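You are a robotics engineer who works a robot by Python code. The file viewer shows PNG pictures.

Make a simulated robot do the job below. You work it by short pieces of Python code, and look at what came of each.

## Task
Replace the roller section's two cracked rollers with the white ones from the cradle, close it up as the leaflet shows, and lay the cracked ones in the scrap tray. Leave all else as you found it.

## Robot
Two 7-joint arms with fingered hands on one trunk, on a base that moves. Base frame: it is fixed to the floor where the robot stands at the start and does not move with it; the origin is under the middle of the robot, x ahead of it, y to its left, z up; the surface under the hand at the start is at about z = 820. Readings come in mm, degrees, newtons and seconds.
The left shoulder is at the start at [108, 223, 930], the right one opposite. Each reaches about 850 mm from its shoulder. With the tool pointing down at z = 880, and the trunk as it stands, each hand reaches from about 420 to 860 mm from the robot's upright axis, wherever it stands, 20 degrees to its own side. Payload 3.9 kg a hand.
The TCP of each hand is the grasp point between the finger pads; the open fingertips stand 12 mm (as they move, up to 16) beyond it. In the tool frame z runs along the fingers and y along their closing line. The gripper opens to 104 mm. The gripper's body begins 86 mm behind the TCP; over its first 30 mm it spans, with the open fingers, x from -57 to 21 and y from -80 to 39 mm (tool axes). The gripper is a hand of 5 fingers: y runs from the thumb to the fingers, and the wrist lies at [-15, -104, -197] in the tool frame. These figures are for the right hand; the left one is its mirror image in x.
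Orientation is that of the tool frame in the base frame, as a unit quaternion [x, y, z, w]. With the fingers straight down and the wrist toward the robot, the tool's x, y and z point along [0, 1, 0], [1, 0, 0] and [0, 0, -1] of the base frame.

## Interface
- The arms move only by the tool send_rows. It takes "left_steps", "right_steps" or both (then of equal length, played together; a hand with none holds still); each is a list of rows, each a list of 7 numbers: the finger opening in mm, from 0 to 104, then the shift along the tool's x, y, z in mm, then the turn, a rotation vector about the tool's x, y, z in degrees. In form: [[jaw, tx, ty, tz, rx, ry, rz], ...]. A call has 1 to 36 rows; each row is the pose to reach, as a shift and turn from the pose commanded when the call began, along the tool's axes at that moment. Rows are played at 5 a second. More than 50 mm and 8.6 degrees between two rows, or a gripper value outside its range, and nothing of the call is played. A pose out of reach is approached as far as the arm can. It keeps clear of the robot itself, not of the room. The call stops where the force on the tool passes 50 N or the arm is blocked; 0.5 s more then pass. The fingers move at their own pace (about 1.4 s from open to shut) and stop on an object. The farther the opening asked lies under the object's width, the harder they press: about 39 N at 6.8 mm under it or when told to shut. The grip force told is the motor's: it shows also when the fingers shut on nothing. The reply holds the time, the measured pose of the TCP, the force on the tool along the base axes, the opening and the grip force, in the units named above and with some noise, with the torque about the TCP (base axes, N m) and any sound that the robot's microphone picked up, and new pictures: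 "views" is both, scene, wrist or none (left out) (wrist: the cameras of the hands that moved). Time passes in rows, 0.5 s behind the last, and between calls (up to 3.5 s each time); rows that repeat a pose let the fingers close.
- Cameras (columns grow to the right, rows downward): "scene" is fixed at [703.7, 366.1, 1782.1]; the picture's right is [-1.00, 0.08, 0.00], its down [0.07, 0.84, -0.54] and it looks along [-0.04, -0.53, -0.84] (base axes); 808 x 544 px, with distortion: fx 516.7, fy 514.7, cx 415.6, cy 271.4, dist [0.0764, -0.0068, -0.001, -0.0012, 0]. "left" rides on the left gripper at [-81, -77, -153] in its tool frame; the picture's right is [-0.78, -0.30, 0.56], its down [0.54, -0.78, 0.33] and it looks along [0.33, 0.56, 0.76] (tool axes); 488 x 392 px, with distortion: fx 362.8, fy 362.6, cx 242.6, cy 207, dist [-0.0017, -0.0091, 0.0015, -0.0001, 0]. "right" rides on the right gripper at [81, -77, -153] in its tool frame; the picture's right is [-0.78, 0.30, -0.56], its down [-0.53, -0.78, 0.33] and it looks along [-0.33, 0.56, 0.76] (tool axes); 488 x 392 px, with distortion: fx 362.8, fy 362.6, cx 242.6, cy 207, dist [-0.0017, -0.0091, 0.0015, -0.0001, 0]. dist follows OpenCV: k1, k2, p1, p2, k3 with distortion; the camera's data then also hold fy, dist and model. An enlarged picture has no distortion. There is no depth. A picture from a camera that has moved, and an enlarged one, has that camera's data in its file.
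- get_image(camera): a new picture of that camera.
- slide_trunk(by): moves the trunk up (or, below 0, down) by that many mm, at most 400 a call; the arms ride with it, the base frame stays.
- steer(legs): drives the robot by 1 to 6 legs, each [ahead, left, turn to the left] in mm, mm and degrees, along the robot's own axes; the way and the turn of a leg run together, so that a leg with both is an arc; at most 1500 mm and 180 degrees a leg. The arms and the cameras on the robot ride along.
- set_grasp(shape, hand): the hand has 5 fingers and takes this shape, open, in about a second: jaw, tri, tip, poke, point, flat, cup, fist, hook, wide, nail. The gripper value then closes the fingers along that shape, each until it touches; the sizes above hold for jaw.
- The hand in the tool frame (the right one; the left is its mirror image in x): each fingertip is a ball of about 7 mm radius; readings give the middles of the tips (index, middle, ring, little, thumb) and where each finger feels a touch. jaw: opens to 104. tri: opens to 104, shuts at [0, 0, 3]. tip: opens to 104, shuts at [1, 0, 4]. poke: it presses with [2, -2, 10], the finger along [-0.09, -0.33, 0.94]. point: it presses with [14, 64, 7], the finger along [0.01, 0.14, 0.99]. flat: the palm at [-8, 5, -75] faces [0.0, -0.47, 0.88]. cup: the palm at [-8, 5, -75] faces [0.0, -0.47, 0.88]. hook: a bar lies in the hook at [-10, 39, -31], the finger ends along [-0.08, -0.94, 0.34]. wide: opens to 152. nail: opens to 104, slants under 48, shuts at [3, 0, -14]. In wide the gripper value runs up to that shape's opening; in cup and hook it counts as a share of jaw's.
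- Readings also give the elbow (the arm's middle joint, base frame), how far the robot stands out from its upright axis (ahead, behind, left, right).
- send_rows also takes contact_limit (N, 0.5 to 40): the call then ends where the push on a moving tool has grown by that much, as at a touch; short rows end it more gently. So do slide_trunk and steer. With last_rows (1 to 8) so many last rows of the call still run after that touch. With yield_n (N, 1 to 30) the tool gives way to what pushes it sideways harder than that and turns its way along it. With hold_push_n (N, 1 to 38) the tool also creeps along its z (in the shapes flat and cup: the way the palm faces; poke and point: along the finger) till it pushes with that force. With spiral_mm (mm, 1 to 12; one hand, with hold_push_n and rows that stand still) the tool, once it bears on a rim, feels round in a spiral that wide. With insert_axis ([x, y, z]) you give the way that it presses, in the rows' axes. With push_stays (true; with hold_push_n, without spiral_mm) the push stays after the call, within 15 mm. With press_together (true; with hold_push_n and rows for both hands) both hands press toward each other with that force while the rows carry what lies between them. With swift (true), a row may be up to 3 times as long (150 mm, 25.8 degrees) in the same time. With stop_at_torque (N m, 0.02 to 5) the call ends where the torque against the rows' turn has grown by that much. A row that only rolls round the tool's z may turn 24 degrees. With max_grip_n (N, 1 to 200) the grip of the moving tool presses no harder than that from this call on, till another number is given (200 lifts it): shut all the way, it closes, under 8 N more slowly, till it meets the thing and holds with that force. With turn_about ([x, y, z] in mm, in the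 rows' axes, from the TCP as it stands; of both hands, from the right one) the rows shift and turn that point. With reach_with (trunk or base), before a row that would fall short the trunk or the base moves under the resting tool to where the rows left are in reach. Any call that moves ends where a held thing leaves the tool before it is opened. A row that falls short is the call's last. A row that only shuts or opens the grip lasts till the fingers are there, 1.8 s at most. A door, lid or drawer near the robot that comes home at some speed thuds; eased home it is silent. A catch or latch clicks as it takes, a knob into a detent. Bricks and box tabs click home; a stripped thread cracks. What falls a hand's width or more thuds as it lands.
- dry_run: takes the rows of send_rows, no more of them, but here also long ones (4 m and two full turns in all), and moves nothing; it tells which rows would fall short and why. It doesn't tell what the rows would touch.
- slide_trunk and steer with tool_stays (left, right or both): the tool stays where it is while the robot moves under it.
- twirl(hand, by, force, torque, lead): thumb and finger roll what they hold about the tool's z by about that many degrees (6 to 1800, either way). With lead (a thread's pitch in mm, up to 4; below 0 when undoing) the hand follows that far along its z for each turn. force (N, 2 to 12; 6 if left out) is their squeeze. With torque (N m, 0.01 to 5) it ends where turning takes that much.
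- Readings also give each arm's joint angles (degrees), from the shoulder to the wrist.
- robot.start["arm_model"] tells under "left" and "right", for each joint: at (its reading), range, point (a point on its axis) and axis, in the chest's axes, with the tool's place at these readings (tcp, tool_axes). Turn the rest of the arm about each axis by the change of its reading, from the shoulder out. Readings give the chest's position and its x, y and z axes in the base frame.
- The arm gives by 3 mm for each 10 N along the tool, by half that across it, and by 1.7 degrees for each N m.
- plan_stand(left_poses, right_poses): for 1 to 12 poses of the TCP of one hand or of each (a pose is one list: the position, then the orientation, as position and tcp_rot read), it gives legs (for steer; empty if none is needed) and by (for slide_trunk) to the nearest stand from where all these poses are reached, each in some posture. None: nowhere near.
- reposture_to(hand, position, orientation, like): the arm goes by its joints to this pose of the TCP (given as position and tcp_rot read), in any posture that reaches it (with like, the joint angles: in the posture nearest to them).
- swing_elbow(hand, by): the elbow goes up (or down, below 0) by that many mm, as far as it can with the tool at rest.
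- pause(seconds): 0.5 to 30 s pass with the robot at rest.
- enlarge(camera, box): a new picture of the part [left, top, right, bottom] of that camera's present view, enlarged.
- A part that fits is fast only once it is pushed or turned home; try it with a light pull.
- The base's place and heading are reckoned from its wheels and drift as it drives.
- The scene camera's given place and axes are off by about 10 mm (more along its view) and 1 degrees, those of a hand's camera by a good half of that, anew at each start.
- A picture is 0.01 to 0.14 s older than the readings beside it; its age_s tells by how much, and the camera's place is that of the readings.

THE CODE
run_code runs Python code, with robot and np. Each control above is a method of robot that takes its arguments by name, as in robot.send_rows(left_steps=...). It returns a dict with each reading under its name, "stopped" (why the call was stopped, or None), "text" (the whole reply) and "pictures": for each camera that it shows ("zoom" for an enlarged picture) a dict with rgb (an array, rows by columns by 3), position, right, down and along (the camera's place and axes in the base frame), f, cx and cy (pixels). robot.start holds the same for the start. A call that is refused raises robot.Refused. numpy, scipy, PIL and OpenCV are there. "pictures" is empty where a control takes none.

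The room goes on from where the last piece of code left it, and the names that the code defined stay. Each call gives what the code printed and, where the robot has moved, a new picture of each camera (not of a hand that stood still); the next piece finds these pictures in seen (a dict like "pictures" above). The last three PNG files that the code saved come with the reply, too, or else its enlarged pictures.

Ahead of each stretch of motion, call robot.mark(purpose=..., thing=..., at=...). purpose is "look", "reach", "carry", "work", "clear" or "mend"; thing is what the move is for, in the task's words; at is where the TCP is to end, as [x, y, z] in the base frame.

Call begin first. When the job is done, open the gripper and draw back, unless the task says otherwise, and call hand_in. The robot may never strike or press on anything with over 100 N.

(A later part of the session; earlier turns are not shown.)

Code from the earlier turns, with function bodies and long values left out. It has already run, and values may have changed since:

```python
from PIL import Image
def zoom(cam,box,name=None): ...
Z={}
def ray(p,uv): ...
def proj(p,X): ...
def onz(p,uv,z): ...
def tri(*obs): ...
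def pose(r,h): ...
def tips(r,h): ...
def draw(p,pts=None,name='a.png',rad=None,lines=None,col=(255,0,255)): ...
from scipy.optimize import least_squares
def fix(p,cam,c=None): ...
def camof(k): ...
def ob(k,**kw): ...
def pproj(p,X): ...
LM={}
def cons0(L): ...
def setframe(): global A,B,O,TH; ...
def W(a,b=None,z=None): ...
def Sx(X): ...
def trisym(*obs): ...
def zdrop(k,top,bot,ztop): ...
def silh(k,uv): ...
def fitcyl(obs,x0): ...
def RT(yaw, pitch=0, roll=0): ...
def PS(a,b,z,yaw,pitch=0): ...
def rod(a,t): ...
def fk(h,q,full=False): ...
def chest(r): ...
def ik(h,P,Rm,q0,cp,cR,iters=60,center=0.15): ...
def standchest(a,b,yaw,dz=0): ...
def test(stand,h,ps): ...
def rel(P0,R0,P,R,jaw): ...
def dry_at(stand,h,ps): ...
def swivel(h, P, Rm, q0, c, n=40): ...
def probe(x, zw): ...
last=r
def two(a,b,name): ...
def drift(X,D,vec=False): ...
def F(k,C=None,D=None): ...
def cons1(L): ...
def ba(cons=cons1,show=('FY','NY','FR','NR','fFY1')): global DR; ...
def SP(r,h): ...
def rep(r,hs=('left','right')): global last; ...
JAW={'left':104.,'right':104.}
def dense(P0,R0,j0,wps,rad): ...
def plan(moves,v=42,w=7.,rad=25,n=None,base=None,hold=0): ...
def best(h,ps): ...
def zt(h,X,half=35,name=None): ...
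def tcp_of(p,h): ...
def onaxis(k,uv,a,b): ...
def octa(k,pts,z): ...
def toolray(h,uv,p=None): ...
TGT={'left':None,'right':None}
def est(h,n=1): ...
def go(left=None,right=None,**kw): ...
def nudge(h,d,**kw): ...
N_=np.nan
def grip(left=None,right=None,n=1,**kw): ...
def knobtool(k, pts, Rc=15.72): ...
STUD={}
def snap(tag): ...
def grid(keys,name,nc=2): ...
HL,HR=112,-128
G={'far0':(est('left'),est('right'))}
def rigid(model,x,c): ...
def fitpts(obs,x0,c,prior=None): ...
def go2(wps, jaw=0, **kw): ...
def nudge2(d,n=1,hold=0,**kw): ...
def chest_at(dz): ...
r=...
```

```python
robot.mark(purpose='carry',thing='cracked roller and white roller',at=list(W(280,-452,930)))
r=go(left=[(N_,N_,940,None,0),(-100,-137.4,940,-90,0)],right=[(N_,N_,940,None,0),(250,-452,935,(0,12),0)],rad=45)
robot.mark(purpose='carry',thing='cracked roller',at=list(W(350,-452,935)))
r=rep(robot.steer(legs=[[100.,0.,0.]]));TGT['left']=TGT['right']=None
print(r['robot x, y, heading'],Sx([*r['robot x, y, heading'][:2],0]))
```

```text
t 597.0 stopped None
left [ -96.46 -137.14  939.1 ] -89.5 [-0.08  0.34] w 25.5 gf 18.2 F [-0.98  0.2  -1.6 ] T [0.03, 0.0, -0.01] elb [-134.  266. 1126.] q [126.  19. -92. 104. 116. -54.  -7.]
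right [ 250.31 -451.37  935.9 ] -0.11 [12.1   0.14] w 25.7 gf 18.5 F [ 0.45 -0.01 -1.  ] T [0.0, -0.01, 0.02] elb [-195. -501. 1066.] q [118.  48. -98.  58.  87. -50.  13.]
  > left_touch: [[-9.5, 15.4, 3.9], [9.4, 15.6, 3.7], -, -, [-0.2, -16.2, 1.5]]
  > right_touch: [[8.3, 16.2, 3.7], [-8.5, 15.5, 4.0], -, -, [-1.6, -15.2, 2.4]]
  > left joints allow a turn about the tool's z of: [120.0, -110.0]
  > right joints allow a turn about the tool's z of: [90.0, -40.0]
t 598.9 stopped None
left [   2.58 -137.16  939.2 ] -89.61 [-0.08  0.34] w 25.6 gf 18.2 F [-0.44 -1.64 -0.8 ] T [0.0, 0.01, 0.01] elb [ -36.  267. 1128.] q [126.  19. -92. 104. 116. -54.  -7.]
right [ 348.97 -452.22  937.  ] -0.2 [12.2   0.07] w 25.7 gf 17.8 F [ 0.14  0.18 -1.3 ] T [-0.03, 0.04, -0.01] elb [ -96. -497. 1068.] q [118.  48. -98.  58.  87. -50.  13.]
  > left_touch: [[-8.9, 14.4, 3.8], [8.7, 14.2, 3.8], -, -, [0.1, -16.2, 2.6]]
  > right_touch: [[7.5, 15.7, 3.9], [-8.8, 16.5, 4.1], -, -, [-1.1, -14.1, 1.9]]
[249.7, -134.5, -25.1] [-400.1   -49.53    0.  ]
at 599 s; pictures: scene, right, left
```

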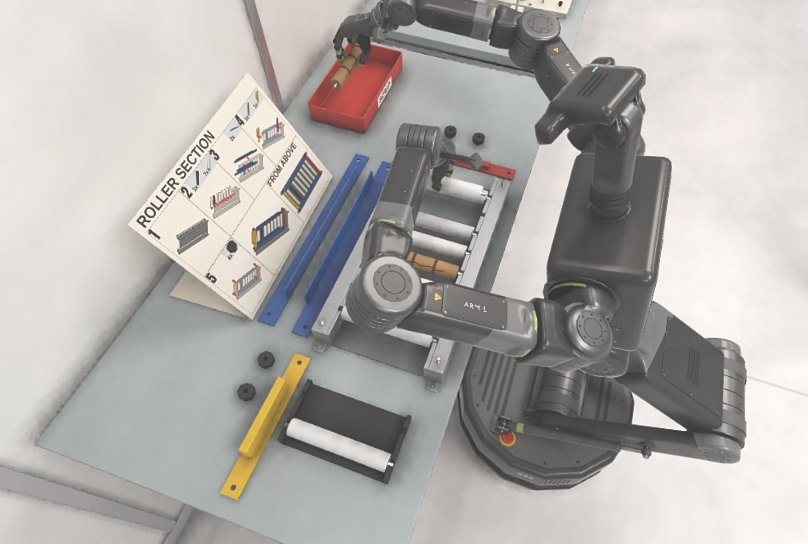

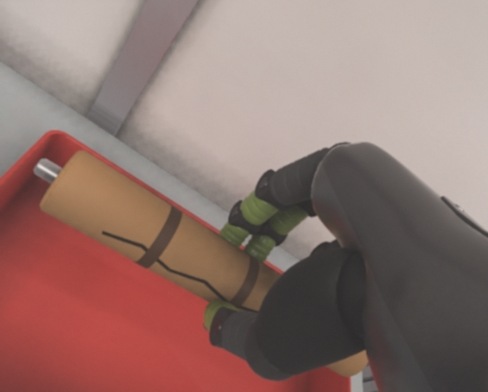

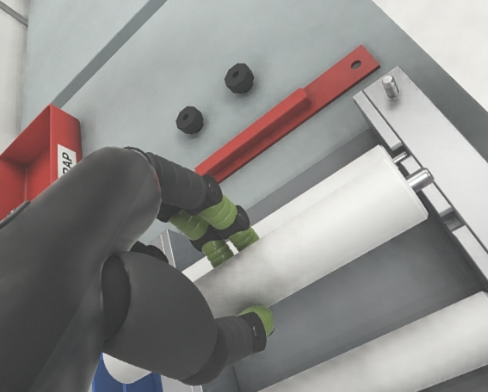

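```python
robot.mark(purpose='carry',thing='cracked roller',at=list(W(374,-501,842)))
r=go(left=[(0.3,-137.4,915,-90,0),(0.3,-137.4,890,-90,0)],right=[(374,-501,915,(-18,12),0),(374,-501,848,(-18,12),0)],rad=25,v=25)
r=nudge('right',(0,0,-12),n=7,contact_limit=3)
Z['l21']=zoom('left',[370,110,488,230],'a.png');Z['s21']=zoom('scene',[445,178,515,228],'b.png');Z['l21f']=zoom('left',[85,322,175,392],'c.png')
```

```text
t 600.8 stopped None
left [   0.4  -136.75  889.7 ] -90.08 [ 0.02 -0.11] w 24.7 gf 17.6 F [-0.39  0.37 -1.9 ] T [-0.01, -0.01, 0.02] elb [ -28.  274. 1106.] q [121.  20. -95. 108. 110. -49.  -5.]
right [ 372.83 -498.69  848.8 ] -17.89 [11.05 -3.65] w 25.7 gf 18.0 F [ 0.99  0.24 -1.2 ] T [-0.02, -0.01, 0.01] elb [ -72. -477. 1036.] q [ 111.   43. -104.   49.   74.  -43.   35.]
  > left_touch: [[-9.0, 14.4, 4.2], [8.3, 14.5, 2.8], -, -, [-0.3, -17.7, 3.2]]
  > right_touch: [[8.2, 15.7, 4.7], [-9.2, 15.9, 4.3], -, -, [-0.6, -14.7, 1.5]]
  > left joints allow a turn about the tool's z of: [140.0, -130.0]
  > right joints allow a turn about the tool's z of: [50.0, -30.0]
t 602.6 stopped stopped in row 6 (right hand): the force on the tool changed by as much as was asked; the commanded pose now lies on the row's line, as far along as the tool got
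right [ 374.21 -501.13  843.3 ] -17.84 [11.22 -3.64] w 26.2 gf 17.9 F [ 0.13 -0.27  0.2 ] T [0.04, 0.01, 0.01] elb [ -71. -477. 1035.] q [ 110.   43. -104.   49.   74.  -43.   35.]
  > left_touch: [[-8.6, 14.0, 3.6], [8.4, 13.7, 2.9], -, -, [-0.5, -17.2, 2.9]]
  > right_touch: [[9.1, 15.1, 3.6], [-9.3, 15.5, 3.8], -, -, [-1.7, -15.6, 1.6]]
  > right joints allow a turn about the tool's z of: [50.0, -30.0]
  > stopped in row 6 (right hand): the force on the tool changed by as much as was asked; the commanded pose now lies on the row's line, as far along as the tool got
at 603 s; pictures: scene, right, left, a.png, b.png, c.png
```

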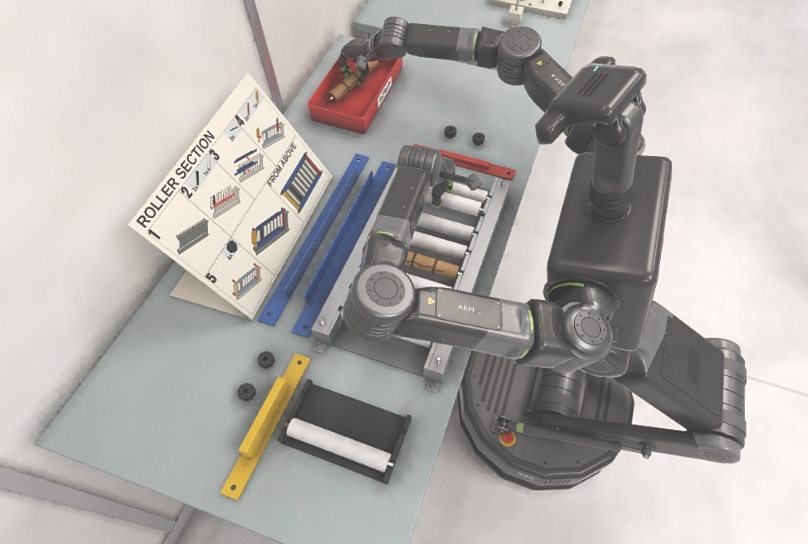

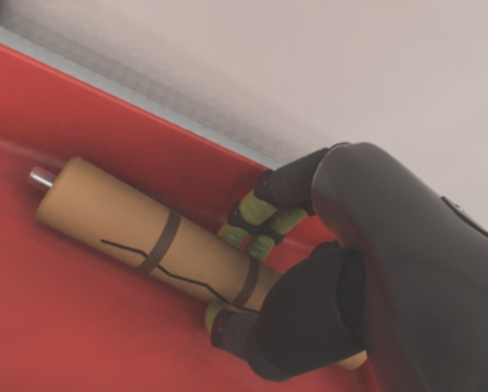

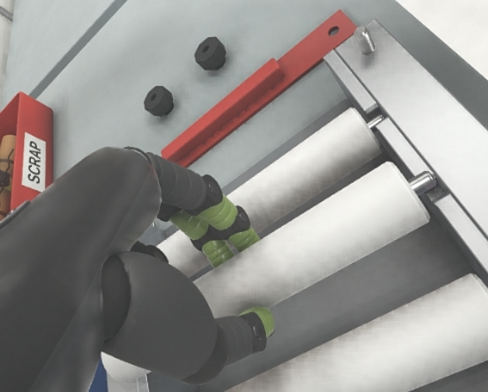

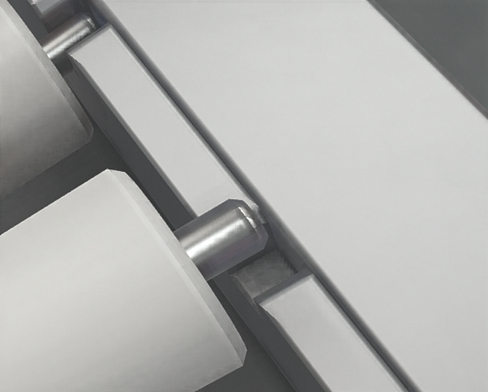

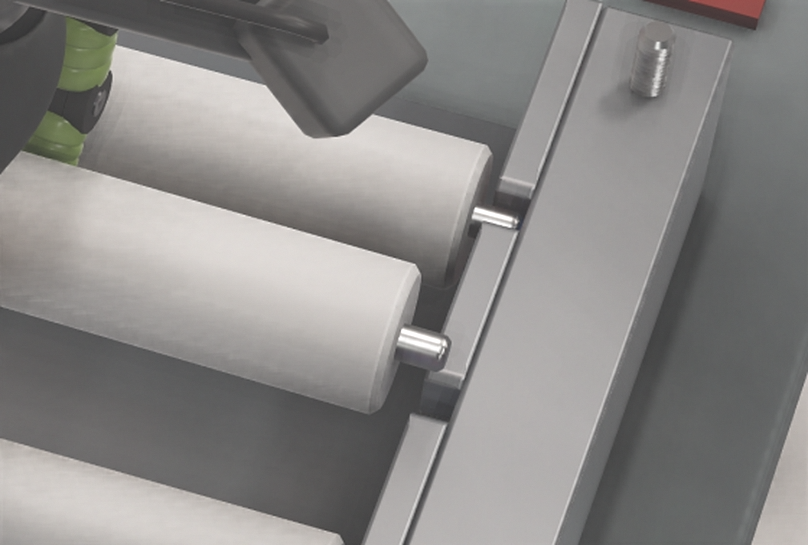

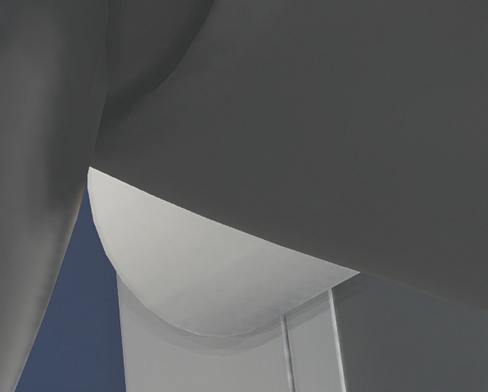

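```python
def sray(k,uv,dc=None):
    o,d=ray(F(k),uv);o=Sx(o);d=np.array([d@A,d@B,d[2]])
    if dc is not None:
        Rz=rod(np.array([0,0,1.]),np.radians(dc[3]));o=o+dc[:3];d=Rz@d
    return o,d
def perp(o,d,X):
    e1=np.cross(d,[0,0,1.]);e1/=np.linalg.norm(e1);e2=np.cross(d,e1);return [(X-o)@e1,(X-o)@e2]
def solve(fixed,objres,x0,prior,sc=1.5,verbose=True):
    # fixed: (key,uv,section point); objres(x,R) with R(key,uv)->ray ; hand cameras get a free shift
    n=len(x0);x0=np.array(x0,float)
    def res(v):
        dc={'l':v[n:n+4],'r':v[n+4:n+8],'s':None}
        R=lambda k,uv:sray(k,uv,dc[k[0]])
        r=[]
        for k,uv,X in fixed: r+=perp(*R(k,uv),np.array(X,float))
        r+=list(objres(v[:n],R))
        return np.concatenate([np.array(r)/0.3,(v[:n]-x0)/prior,v[n:]/np.array([sc,sc,sc,.25]*2)])
    s=least_squares(res,np.concatenate([x0,np.zeros(8)]),loss='soft_l1');sd=np.sqrt(np.diag(np.linalg.inv(s.jac.T@s.jac)))
    if verbose: print('x',s.x[:n],'sd',sd[:n],'\ncam',s.x[n:],'\nres',s.fun[:-n-8]*.3)
    return s.x[:n],s.x[n:]
def roller_res(sil,ends,RL=104.2):
    def f(x,R):
        c=x[:3];u=np.array([1,np.radians(x[3]),np.radians(x[4])]);u/=np.linalg.norm(u);r=[]
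        for k,uv,rad in sil:
            o,d=R(k,uv);nn=np.cross(d,u);nn/=np.linalg.norm(nn);r.append(abs((c-o)@nn)-rad)
        for k,uv,s in ends: r+=perp(*R(k,uv),c+s*u)
        return r
    return f
SL={'7n':[Sx(onz(F('s21'),uv,870)) for uv in [(410,414),(447,423),(482,225),(517,232)]]};print(SL)
NRs=np.array([*STUD['NR'][:2],886.4])
Z['l21s']=zoom('left',[335,10,415,74]);Z['l21a']=robot.get_image(camera='left')['pictures']['left']
Z['s21c']=zoom('scene',[275,405,335,450]);Z['s21d']=zoom('scene',[355,440,415,485]);grid(['s21c','s21d'],'b.png')
Image.fromarray(Z['l21s']['rgb']).save('a.png')
fixed=[('l21',uv,X) for uv,X in zip([(259,305),(310,275),(76,50),(108,26)],SL['7n'])]
sil=[('s21',uv,15.9) for uv in [(20,152),(400,260),(10,307),(360,411)]]+[('l21',uv,15.9) for uv in [(10,228),(100,173),(200,388),(240,366)]]+[('l21f',uv,15.9) for uv in [(340,279),(270,320)]]
x,dc=solve(fixed,roller_res(sil,[('s21',(449,352),-104.2),('l21',(256,220),-104.2)]),[0,-137.4,888,0,0],np.array([5,5,5,3,3]))
print(Sx(est('left')[0]))
```

```text
{'7n': [array([ -97.67, -131.06,  870.  ]), array([-105.53, -131.42,  870.  ]), array([ -97.89, -185.17,  870.  ]), array([-105.39, -185.86,  870.  ])]}
x [   1.54 -136.22  886.83   -0.51    0.09] sd [0.24 0.92 1.39 0.49 0.87] 
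cam [ 0.28 -1.19 -1.12  0.1   0.    0.    0.    0.  ] 
res [-0.09 -0.04  0.08 -0.27 -1.07  0.48  0.26  0.1  -0.22 -0.14 -0.35  0.08  0.04 -0.08 -0.04 -0.1  -0.16  0.17 -0.1   0.57  0.03 -0.34]
[   0.15 -136.87  889.64]
at 603 s; pictures: b.png, a.png
```

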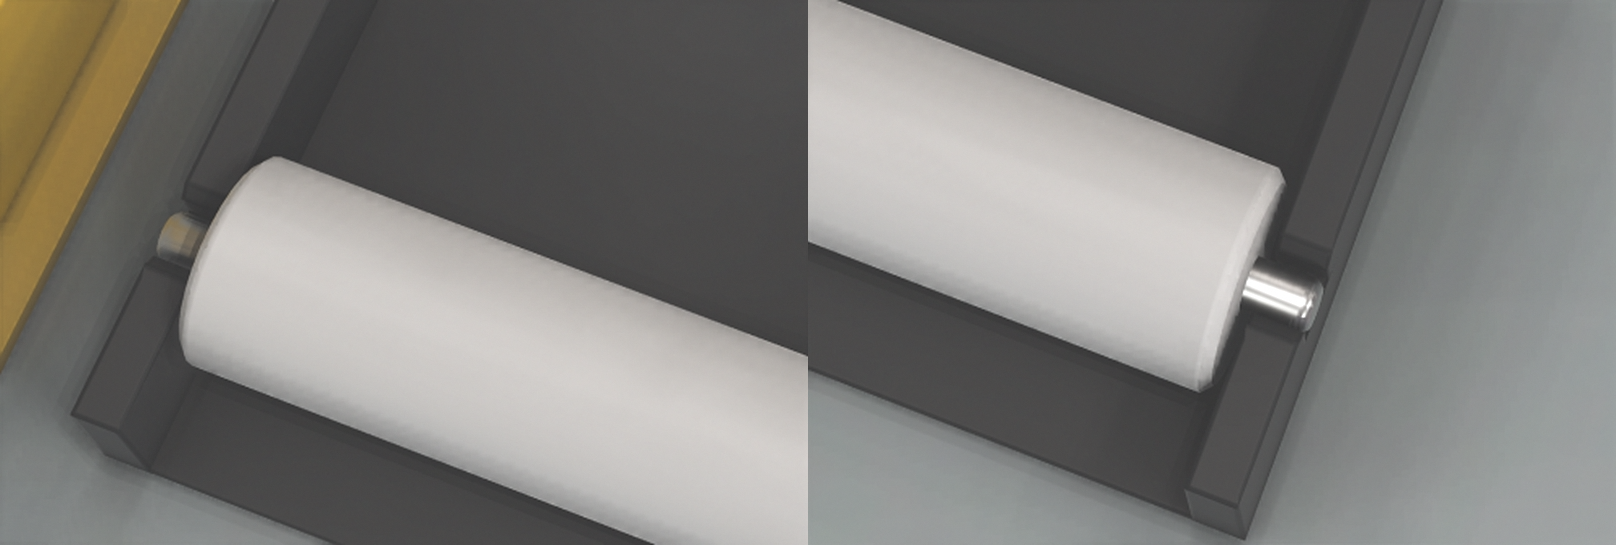

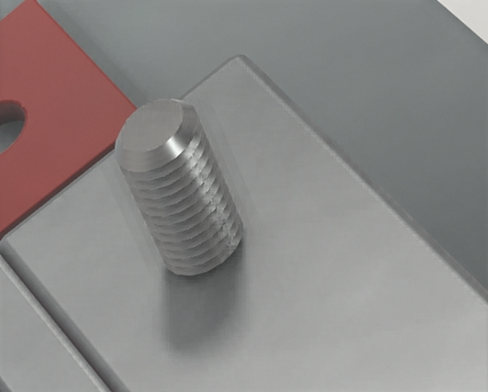

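```python
pf=Sx(onz(F('s21c'),(234.5,259.5),840.7));pn=Sx(onz(F('s21d'),(430.5,279),840.7));an=Sx(onz(F('s21d'),(507,305),840.7));af=Sx(onz(F('s21c'),(170,237),840.7))
print(pf,pn,an,af);mid=(pf+pn)/2;print('mid',mid,'body half',(pf-pn)[0]/2,'axle half',(mid-an)[0],(af-mid)[0])
C2=mid;C2yaw=np.degrees(np.arctan2((pf-pn)[1],(pf-pn)[0]));print(C2yaw)
BH=(pf-pn)[0]/2;AH=(mid-an)[0]
fixed2=fixed+[('l21s',(152,127),NRs)]
x,dc=solve(fixed2,roller_res(sil,[('s21',(449,352),-AH),('l21',(256,220),-AH),('s21',(393,338.5),-BH)]),[0,-137.4,888,0,0],np.array([5,5,5,3,3]))
```

```text
[ 93.8  430.38 840.7 ] [-93.18 430.3  840.7 ] [-104.73  429.88  840.7 ] [104.46 430.67 840.7 ]
mid [  0.31 430.34 840.7 ] body half 93.48919873327853 axle half 105.03689958296538 104.14735288135505
0.022777378909321987
x [   2.47 -135.9   887.2    -0.37    0.2 ] sd [0.21 0.82 1.31 0.4  0.77] 
cam [ 0.2  -1.14 -1.06  0.21  0.    0.    0.    0.  ] 
res [-0.05 -0.06  0.12 -0.27 -0.93  0.47  0.39  0.1  -0.08  0.   -0.21 -0.17 -0.37  0.11  0.02 -0.09 -0.06 -0.12 -0.16  0.17 -0.21  0.52 -0.01 -0.32  0.11  0.05]
at 603 s; pictures: none, as the robot has not moved
```

```python
robot.mark(purpose='carry',thing='white roller',at=list(W(-1.7,-139,865)))
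r=nudge('left',(-2.1,-1.6,-11),n=3,hold=1,dyaw=0.5)
Z['l22']=zoom('left',[370,110,488,230],'a.png');Z['s22']=zoom('scene',[445,178,515,228],'b.png')
```

```text
t 603.6 stopped None
left [  -2.02 -138.66  879.9 ] -89.5 [-0.09 -0.14] w 25.0 gf 18.0 F [ 0.23  0.22 -1.6 ] T [-0.02, 0.02, 0.0] elb [ -28.  267. 1100.] q [120.  19. -96. 108. 108. -48.  -4.]
  > left_touch: [[-8.2, 14.3, 3.7], [8.7, 14.3, 3.1], -, -, [0.4, -16.8, 2.9]]
  > right_touch: [[9.2, 15.3, 3.7], [-9.0, 15.5, 3.5], -, -, [-0.1, -15.5, 3.5]]
  > left joints allow a turn about the tool's z of: [150.0, -130.0]
at 604 s; pictures: scene, left, a.png, b.png
```

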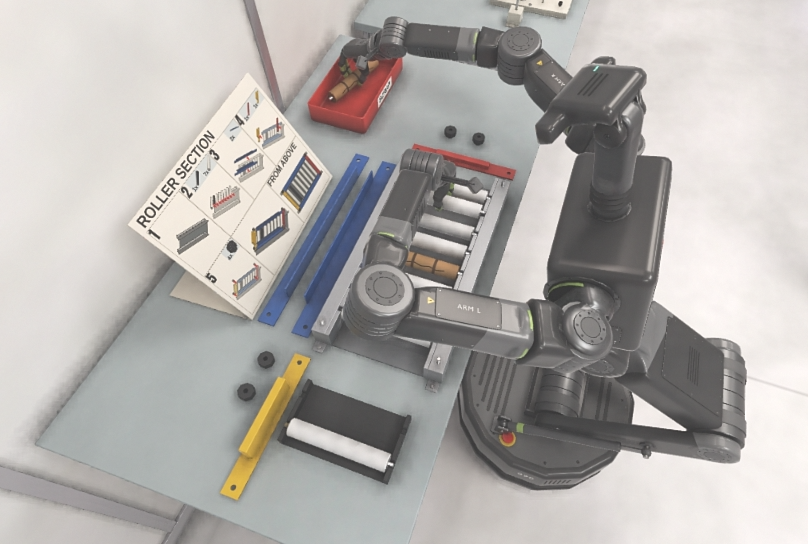

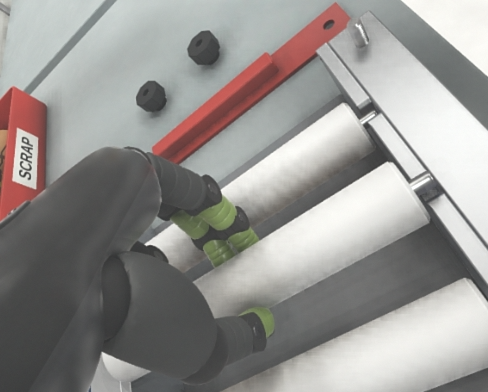

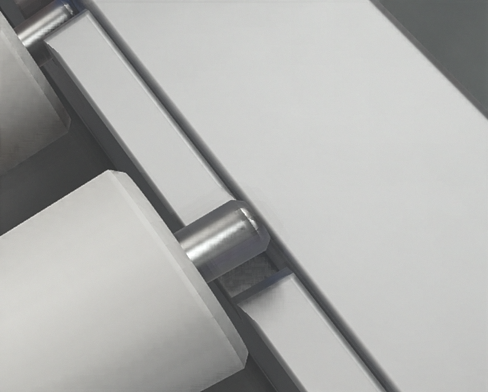

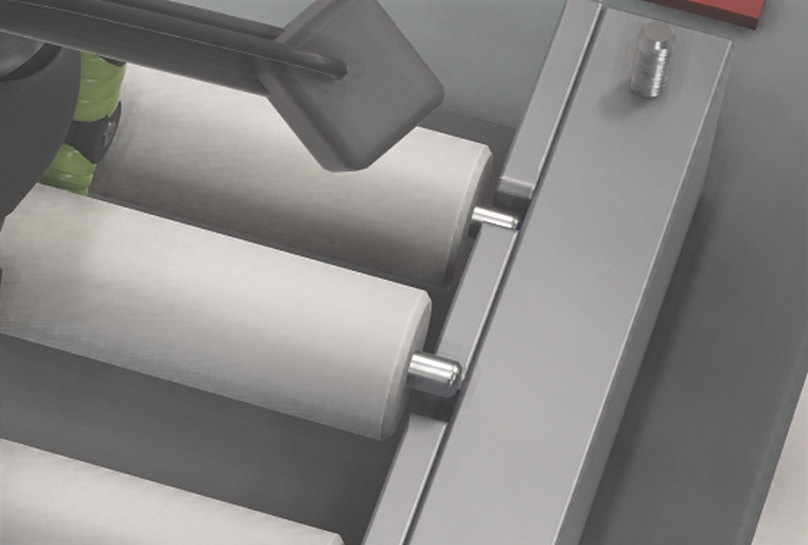

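```python
fixed=[('l22',uv,X) for uv,X in zip([(238,306),(292,273),(52,41),(85,12)],SL['7n'])]
sil=[('s22',uv,15.9) for uv in [(60,188),(410,286),(10,336),(370,437)]]+[('l22',uv,15.9) for uv in [(10,229),(100,174),(200,389),(240,367)]]
x,dc=solve(fixed,roller_res(sil,[('s22',(461,378),-AH),('l22',(257,221),-AH),('s22',(403,364.5),-BH)]),[0,-137.4,877,0,0],np.array([5,5,1.5,1,1]))
d=np.array([0.3-x[0],-137.4-x[1]]);print(d)
if np.abs(d).max()<2:
    da=d[0] if abs(d[0])>.4 else 0
    P,R=pose(last,'left');rows=[]
    for i,z in enumerate(np.arange(-2,-17.1,-2.5)):
        rows.append([0.]+[float(t) for t in R.inv().apply(da*A+0.5*d[1]*B+np.array([0,0,z]))]+[0.,0.,0.])
    r=rep(robot.send_rows(left_steps=rows,contact_limit=6),('left',));TGT['left']=None
    Z['l23']=zoom('left',[370,110,488,230],'a.png');Z['s23']=zoom('scene',[445,178,515,228],'b.png');print(Sx(est('left')[0]))
```

```text
x [  -0.32 -137.47  876.75    0.13   -0.01] sd [0.28 0.92 1.06 0.54 0.64] 
cam [ 1.17 -1.58  0.22  0.11  0.    0.    0.    0.  ] 
res [-0.04 -0.09  0.02 -0.1  -0.7  -0.    0.4   0.23  0.27 -0.04  0.29  0.26  0.04 -0.11 -0.12 -0.17 -0.48  0.47 -0.05 -0.39  0.32  0.04]
[0.62 0.07]
t 605.3 stopped None
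left [  -1.07 -138.1   864.9 ] -89.5 [-0.06 -0.25] w 25.1 gf 17.5 F [-0.29  0.86  1.8 ] T [-0.06, 0.03, 0.02] elb [ -24.  267. 1094.] q [119.  19. -97. 109. 106. -46.  -3.]
  > left_touch: [[-8.1, 13.7, 4.4], [9.1, 14.8, 3.1], -, -, [0.1, -16.7, 3.0]]
  > right_touch: [[8.7, 15.0, 4.1], [-9.1, 15.7, 4.3], -, -, [0.0, -15.0, 3.2]]
  > left joints allow a turn about the tool's z of: [160.0, -130.0]
[  -1.41 -137.82  864.2 ]
at 605 s; pictures: scene, left, a.png, b.png
```

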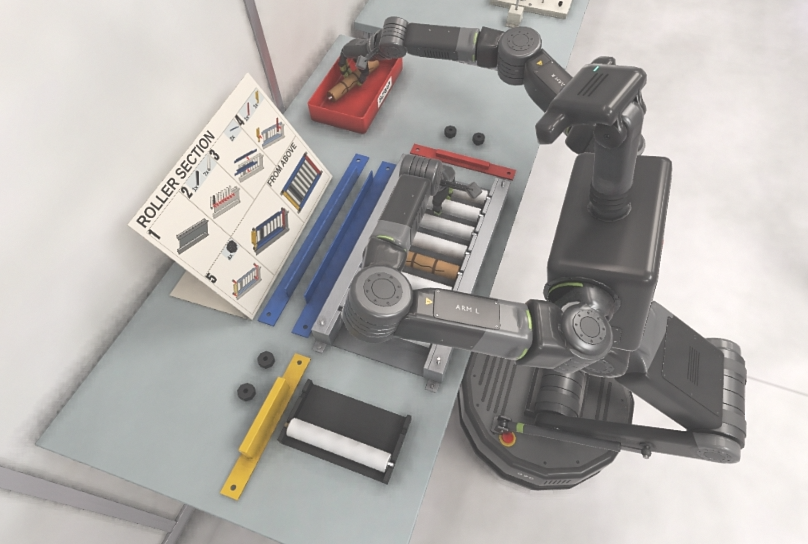

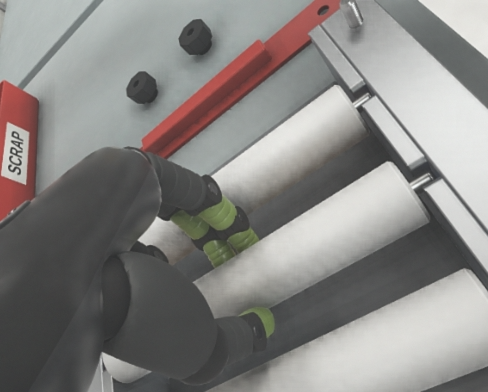

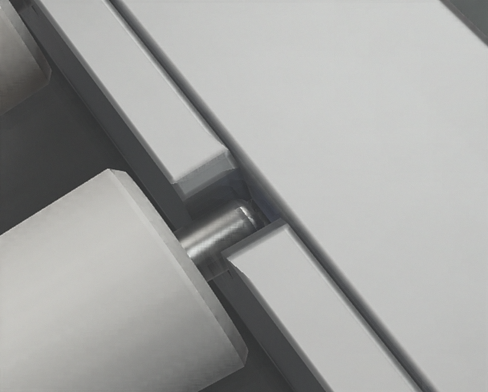

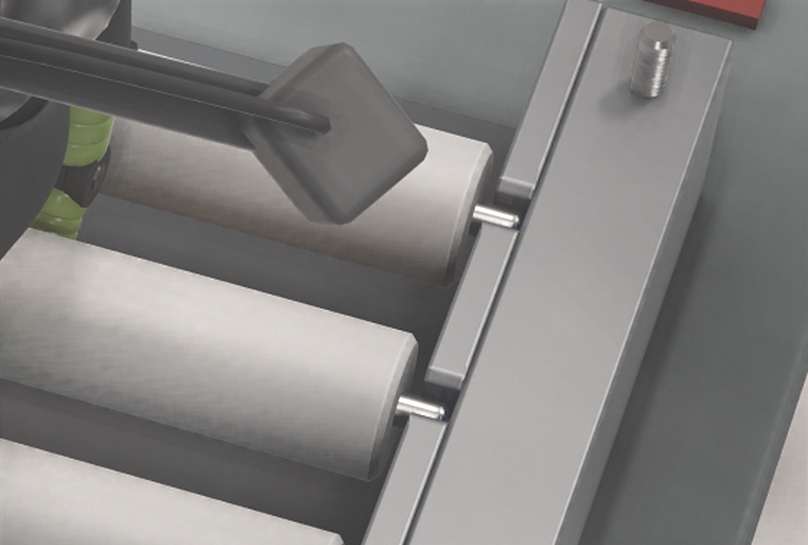

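```python
robot.mark(purpose='clear',thing='rollers',at=list(W(-1,-138,900)))
grip(34,36)
robot.mark(purpose='reach',thing='cracked roller and white roller',at=list(W(0,26,905)))
r=go(left=[(N_,N_,880,None,38),(-1,-138,940,-90,40),(-1,430.3,935,-90,42),(-1,430.3,880,-90,42)],right=[(372,-500,880,None,38),(365,-495,950,(-15,10),38),(0,26,950,85,36),(0,26,905,90,36)],rad=40)
Z['s24']=zoom('scene',[380,165,520,260],'a.png');Z['s24t']=zoom('scene',[295,30,425,140],'b.png')
```

```text
t 606.8 stopped None
left [  -0.79 -137.53  864.1 ] -89.5 [ 0.02 -0.58] w 33.6 gf 0.2 F [-0.22  5.64  4.2 ] T [-0.24, 0.11, 0.02] elb [ -24.  270. 1093.] q [119.  20. -97. 109. 105. -46.  -3.]
right [ 374.04 -500.77  843.6 ] -17.85 [11.38 -3.63] w 35.9 gf 0.0 F [ 0.22 -0.01  0.5 ] T [0.02, 0.01, 0.04] elb [ -74. -476. 1032.] q [ 110.   43. -104.   48.   74.  -42.   35.]
  > left_mean force: [1.46, 2.98, 3.4]
  > left_touch: [-, [7.7, 42.0, -4.1], -, -, -]
  > right_mean force: [0.21, -0.02, 0.31]
  > left joints allow a turn about the tool's z of: [160.0, -130.0]
  > right joints allow a turn about the tool's z of: [50.0, -30.0]
t 612.1 stopped None
left [  1.3  427.15 881.6 ] -89.97 [0.15 0.39] w 41.2 gf 0.1 F [-0.62 -1.51 -0.5 ] T [0.01, 0.0, -0.01] elb [-283.  502. 1014.] q [ 110.   85.  -84.   84.  127. -101.  -84.]
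right [ -0.77  25.84 905.8 ] 89.92 [-0.34 -0.07] w 35.9 gf 0.1 F [ 0.05  0.13 -0.1 ] T [0.0, -0.02, 0.0] elb [ -23. -381. 1082.] q [117.  24. -88. 109. 108. -56.  -4.]
  > left joints allow a turn about the tool's z of: [30.0, -170.0]
  > right joints allow a turn about the tool's z of: [170.0, -160.0]
at 612 s; pictures: scene, right, left, a.png, b.png
```

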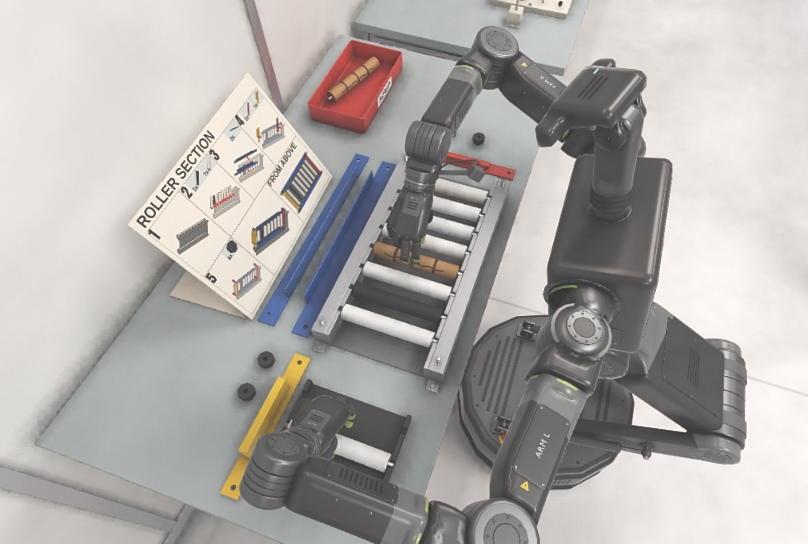

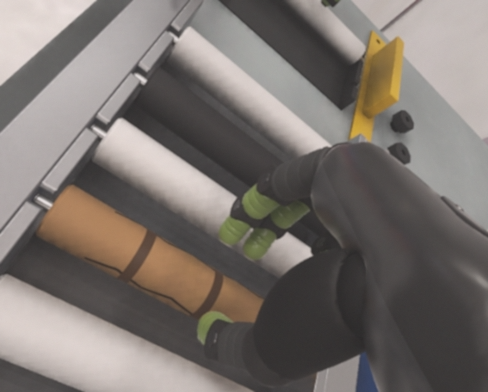

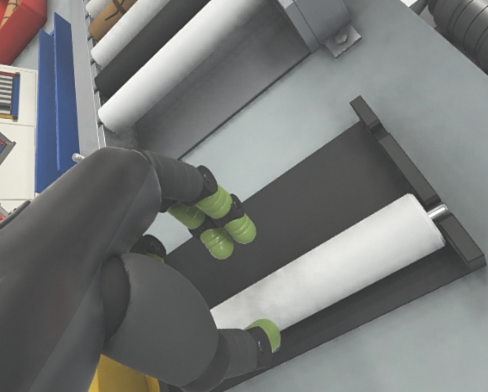

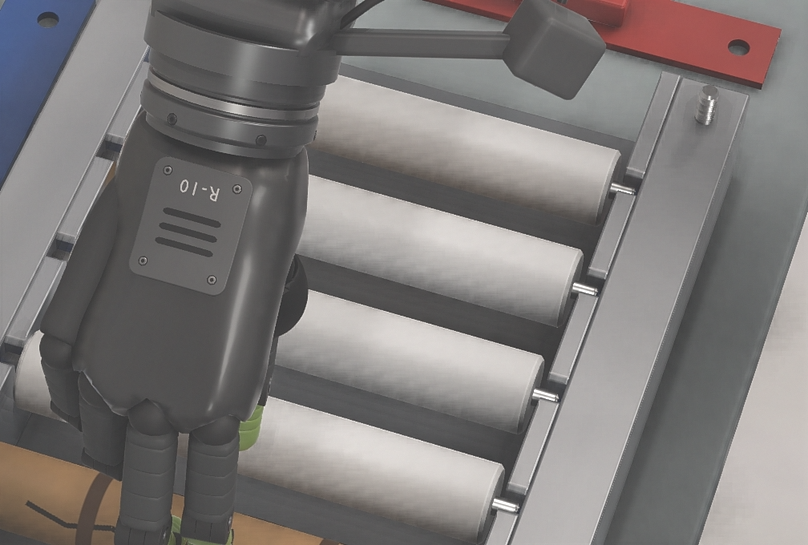

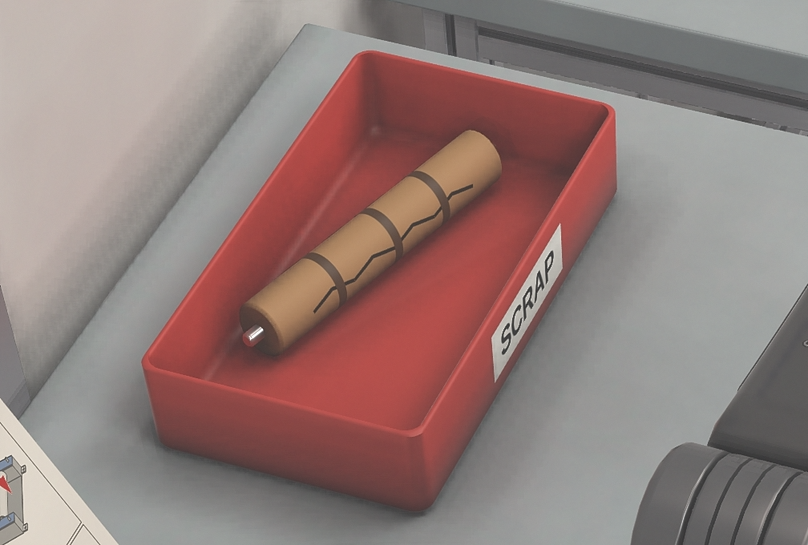

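```python
robot.mark(purpose='reach',thing='cracked roller and white roller',at=list(W(0,25.5,867)))
r=go(left=[(-0.7,430.3,844.5,-90,42)],right=[(0,25.6,867,90,35)],v=10,hold=1,contact_limit=10)
if not r['stopped']:
    r=grip(0,0,max_grip_n=18)
    G['c2']=est('left');print(Sx(G['c2'][0]),Sx(est('right')[0]))
    robot.mark(purpose='carry',thing='cracked roller and white roller',at=list(W(0,27,890)))
    r=go(left=[(N_,N_,866,None,0)],right=[(N_,27,888,None,0)],v=7,contact_limit=12)
```

```text
t 615.0 stopped None
left [ -0.89 431.31 844.9 ] -89.97 [-0.36  0.04] w 41.2 gf 0.1 F [ 0.63  0.3  -0.4 ] T [0.01, -0.02, -0.03] elb [-289.  503. 1010.] q [105.  86. -85.  84. 127. -97. -88.]
right [ -0.62  24.36 867.5 ] 89.78 [0.09 0.14] w 34.9 gf 0.0 F [ 0.03 -0.76 -0.4 ] T [0.0, -0.02, 0.0] elb [ -22. -384. 1062.] q [114.  24. -91. 111. 102. -52.  -3.]
  > right_touch: [-, [-7.6, 45.0, -1.7], -, -, -]
  > left joints allow a turn about the tool's z of: [90.0, -240.0]
  > right joints allow a turn about the tool's z of: [170.0, -170.0]
t 616.6 stopped None
left [ -0.62 431.22 845.1 ] -89.97 [-0.36  0.04] w 26.5 gf 17.8 F [0.  0.  0.1] T [-0.04, -0.01, -0.01] elb [-286.  502. 1011.] q [105.  86. -85.  84. 127. -97. -87.]
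right [  0.56  25.36 867.1 ] 90.03 [0.11 0.03] w 25.7 gf 17.5 F [-0.47  2.87  0.4 ] T [0.04, -0.01, -0.01] elb [ -24. -384. 1063.] q [114.  24. -91. 111. 102. -52.  -4.]
  > left_mean force: [-0.27, -0.48, 0.18]
  > left_touch: [[-7.5, 15.9, 3.5], [7.6, 15.5, 3.3], -, -, [-0.5, -14.5, 3.0]]
  > right_mean force: [0.4, 1.67, 0.0]
  > right_touch: [[8.6, 17.0, 4.4], [-8.5, 17.4, 3.8], -, -, [-0.1, -13.9, 3.2]]
  > left joints allow a turn about the tool's z of: [90.0, -170.0]
  > right joints allow a turn about the tool's z of: [170.0, -170.0]
[ -0.87 430.78 844.84] [ -0.09  25.92 866.56]
t 618.0 stopped None
left [ -1.07 431.23 868.  ] -89.97 [-0.36  0.04] w 26.2 gf 17.9 F [ 0.04 -0.31 -0.8 ] T [-0.02, 0.0, -0.01] elb [-282.  501. 1016.] q [ 107.   85.  -83.   83.  126. -100.  -85.]
right [  0.01  26.76 890.1 ] 89.92 [0.11 0.02] w 25.5 gf 17.9 F [-0.14 -0.18 -0.3 ] T [-0.01, 0.0, 0.04] elb [ -22. -380. 1074.] q [115.  24. -89. 110. 105. -55.  -4.]
  > left_touch: [[-7.4, 15.4, 3.2], [8.2, 15.9, 2.7], -, -, [-0.3, -15.9, 3.8]]
  > right_touch: [[9.2, 15.8, 4.0], [-9.2, 16.6, 3.9], -, -, [0.0, -15.4, 3.1]]
  > left joints allow a turn about the tool's z of: [30.0, -170.0]
  > right joints allow a turn about the tool's z of: [170.0, -160.0]
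at 618 s; pictures: scene, right, left
```

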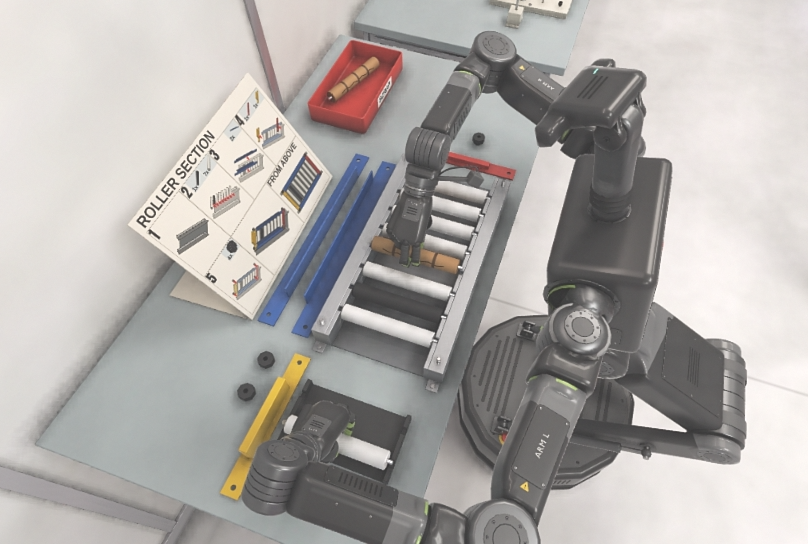

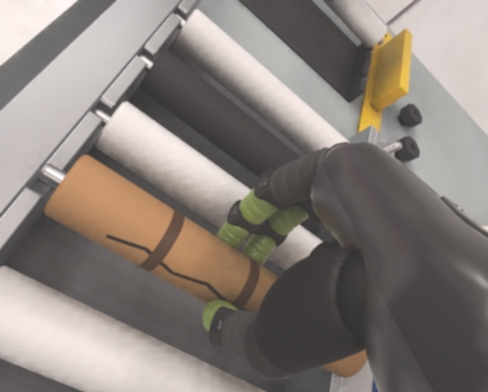

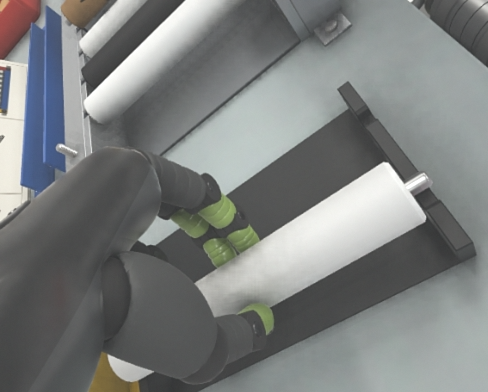

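```python
print(Sx(onz(F('s24t'),(249,339),840)),Sx(onz(F('s24t'),(384,233),840)))
robot.mark(purpose='carry',thing='cracked roller and white roller',at=list(W(333,-437,845)))
r=go(left=[(N_,N_,935,None,0),(-0.9,27.1,935,-90,0),(-0.9,27.1,882,-90,0)],right=[(N_,N_,940,None,0),(333,-437,935,(-18,5),0),(333,-437,851,(-18,5),0)],rad=35)
r=nudge('right',(0,0,-12),n=7,contact_limit=3)
Z['l25']=zoom('left',[370,110,488,230],'a.png');Z['s25']=zoom('scene',[415,245,485,295],'b.png')
```

```text
[ 405.03 -400.12  840.  ] [ 371.58 -506.52  840.  ]
t 623.2 stopped None
left [ -2.22  27.04 882.5 ] -90.08 [0.11 0.02] w 26.1 gf 18.0 F [ 0.62 -0.37 -1.4 ] T [0.02, -0.01, 0.01] elb [-105.  412. 1045.] q [112.  49. -86. 121. 112. -61. -20.]
right [ 332.28 -437.42  852.4 ] -17.99 [ 4.86 -1.23] w 24.1 gf 17.2 F [ 0.49 -0.1  -0.8 ] T [0.03, -0.02, 0.04] elb [ -83. -486. 1052.] q [ 114.   45. -104.   64.   71.  -55.   46.]
  > left_touch: [[-7.8, 15.5, 2.7], [7.8, 15.7, 3.0], -, -, [1.0, -15.2, 2.9]]
  > right_touch: [[9.0, 16.9, 3.4], [-9.5, 15.9, 4.5], -, -, [0.2, -15.2, 2.8]]
  > left joints allow a turn about the tool's z of: [170.0, -210.0]
  > right joints allow a turn about the tool's z of: [70.0, -60.0]
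t 625.0 stopped stopped in row 7 (right hand): the force on the tool changed by as much as was asked; the commanded pose now lies on the row's line, as far along as the tool got
right [ 334.31 -436.8   845.3 ] -17.98 [ 4.79 -1.32] w 24.1 gf 17.9 F [-0.39  0.59  0.1 ] T [-0.07, 0.02, -0.01] elb [ -81. -487. 1046.] q [ 113.   45. -104.   64.   71.  -54.   46.]
  > left_touch: [[-8.7, 14.3, 4.0], [9.0, 15.1, 2.5], -, -, [-1.8, -15.6, 2.7]]
  > right_touch: [[9.3, 15.8, 4.2], [-8.9, 15.3, 3.4], -, -, [-0.5, -14.6, 3.2]]
  > right joints allow a turn about the tool's z of: [70.0, -60.0]
  > stopped in row 7 (right hand): the force on the tool changed by as much as was asked; the commanded pose now lies on the row's line, as far along as the tool got
at 625 s; pictures: scene, right, left, a.png, b.png
```

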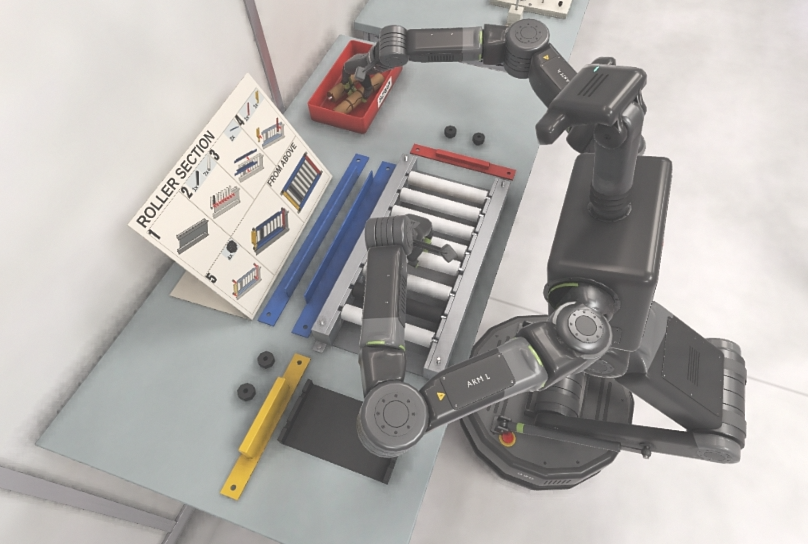

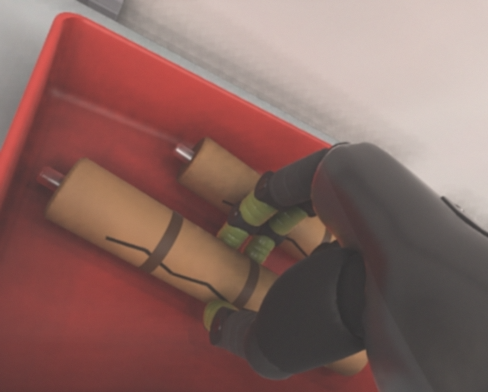

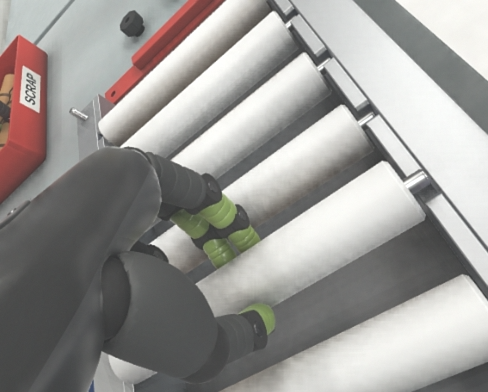

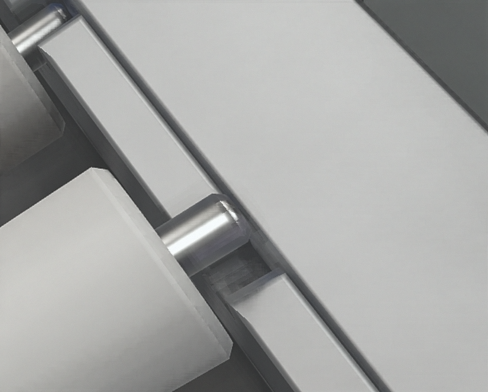

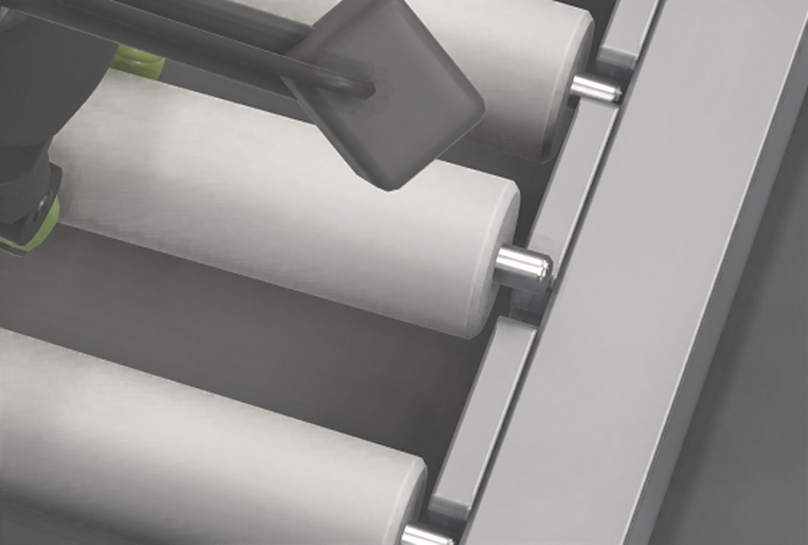

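```python
SL['4n']=[Sx(onz(F('s25'),uv,870)) for uv in [(498,317),(538,327),(579,99),(618,108)]];print(SL['4n'])
fixed=[('l25',uv,X) for uv,X in zip([(231,305),(286,273),(45,48),(80,18)],SL['4n'])]
sil=[('s25',uv,15.9) for uv in [(130,74),(500,175),(80,229),(455,336)]]+[('l25',uv,15.9) for uv in [(10,217),(85,171),(185,385),(222,363)]]
x,dc=solve(fixed,roller_res(sil,[('s25',(552,275),-AH),('l25',(240,214),-AH),('s25',(492.5,259.5),-BH)]),[0,27.1,878,0,0],np.array([5,5,1.5,1,1]))
d=np.array([0.3-x[0],27.1-x[1]]);print(d)
def descend(h,d,dz,step=2.5,lead=1,dyaw=0,**kw):
    P,R=pose(last,h);rv=[float(t) for t in R.inv().apply([0,0,dyaw])]
    zs=[0.]*lead+list(-np.linspace(0,dz,int(np.ceil(dz/step))+1)[1:])
    rows=[[float(JAW[h])]+[float(t) for t in R.inv().apply(d[0]*A+d[1]*B+np.array([0,0,z]))]+rv for z in zs]
    TGT[h]=None
    return rep(robot.send_rows(**{h+'_steps':rows},**kw),(h,))
if np.abs(d).max()<2.5 and abs(x[3])<1:
    robot.mark(purpose='carry',thing='white roller',at=list(W(-0.5,27,866)))
    r=descend('left',d,17,contact_limit=6)
    Z['l26']=zoom('left',[370,110,488,230],'a.png');Z['s26']=zoom('scene',[415,245,485,295],'b.png');print(Sx(est('left')[0]))
```

```text
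[array([-97.69,  33.29, 870.  ]), array([-105.62,   32.82,  870.  ]), array([-97.55, -20.68, 870.  ]), array([-105.42,  -21.27,  870.  ])]
x [ -0.21  28.   877.1    1.52  -0.05] sd [0.22 0.89 1.33 0.52 0.78] 
cam [ 0.17 -1.12 -0.23  0.12  0.    0.    0.    0.  ] 
res [-0.04  0.03 -0.14 -0.31 -0.68 -0.15  0.36  0.08 -0.1   0.09  0.04  0.34  0.62  0.12 -0.01 -0.06 -0.27  0.08  0.11 -0.37  0.05 -0.08]
[ 0.51 -0.9 ]
at 625 s; pictures: none, as the robot has not moved
```

```python
robot.mark(purpose='carry',thing='white roller',at=list(W(-0.5,27,866)))
r=descend('left',(0.5,-0.7),16.5,dyaw=-1.1,contact_limit=6)
Z['l26']=zoom('left',[370,110,488,230],'a.png');Z['s26']=zoom('scene',[415,245,485,295],'b.png');print(Sx(est('left')[0]))
```

```text
t 626.8 stopped None
left [ -2.55  28.21 867.4 ] -91.14 [ 0.14 -0.09] w 25.1 gf 18.2 F [-0.76 -0.03  3.  ] T [-0.03, 0.0, -0.01] elb [-101.  412. 1036.] q [110.  49. -86. 121. 111. -60. -22.]
  > left_touch: [[-8.5, 15.2, 3.9], [9.3, 15.3, 3.4], -, -, [-1.0, -16.2, 3.2]]
  > right_touch: [[8.7, 15.9, 3.8], [-9.2, 16.4, 4.0], -, -, [-1.1, -15.4, 2.9]]
  > left joints allow a turn about the tool's z of: [170.0, -210.0]
[ -2.76  27.17 867.52]
at 627 s; pictures: scene, left, a.png, b.png
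```

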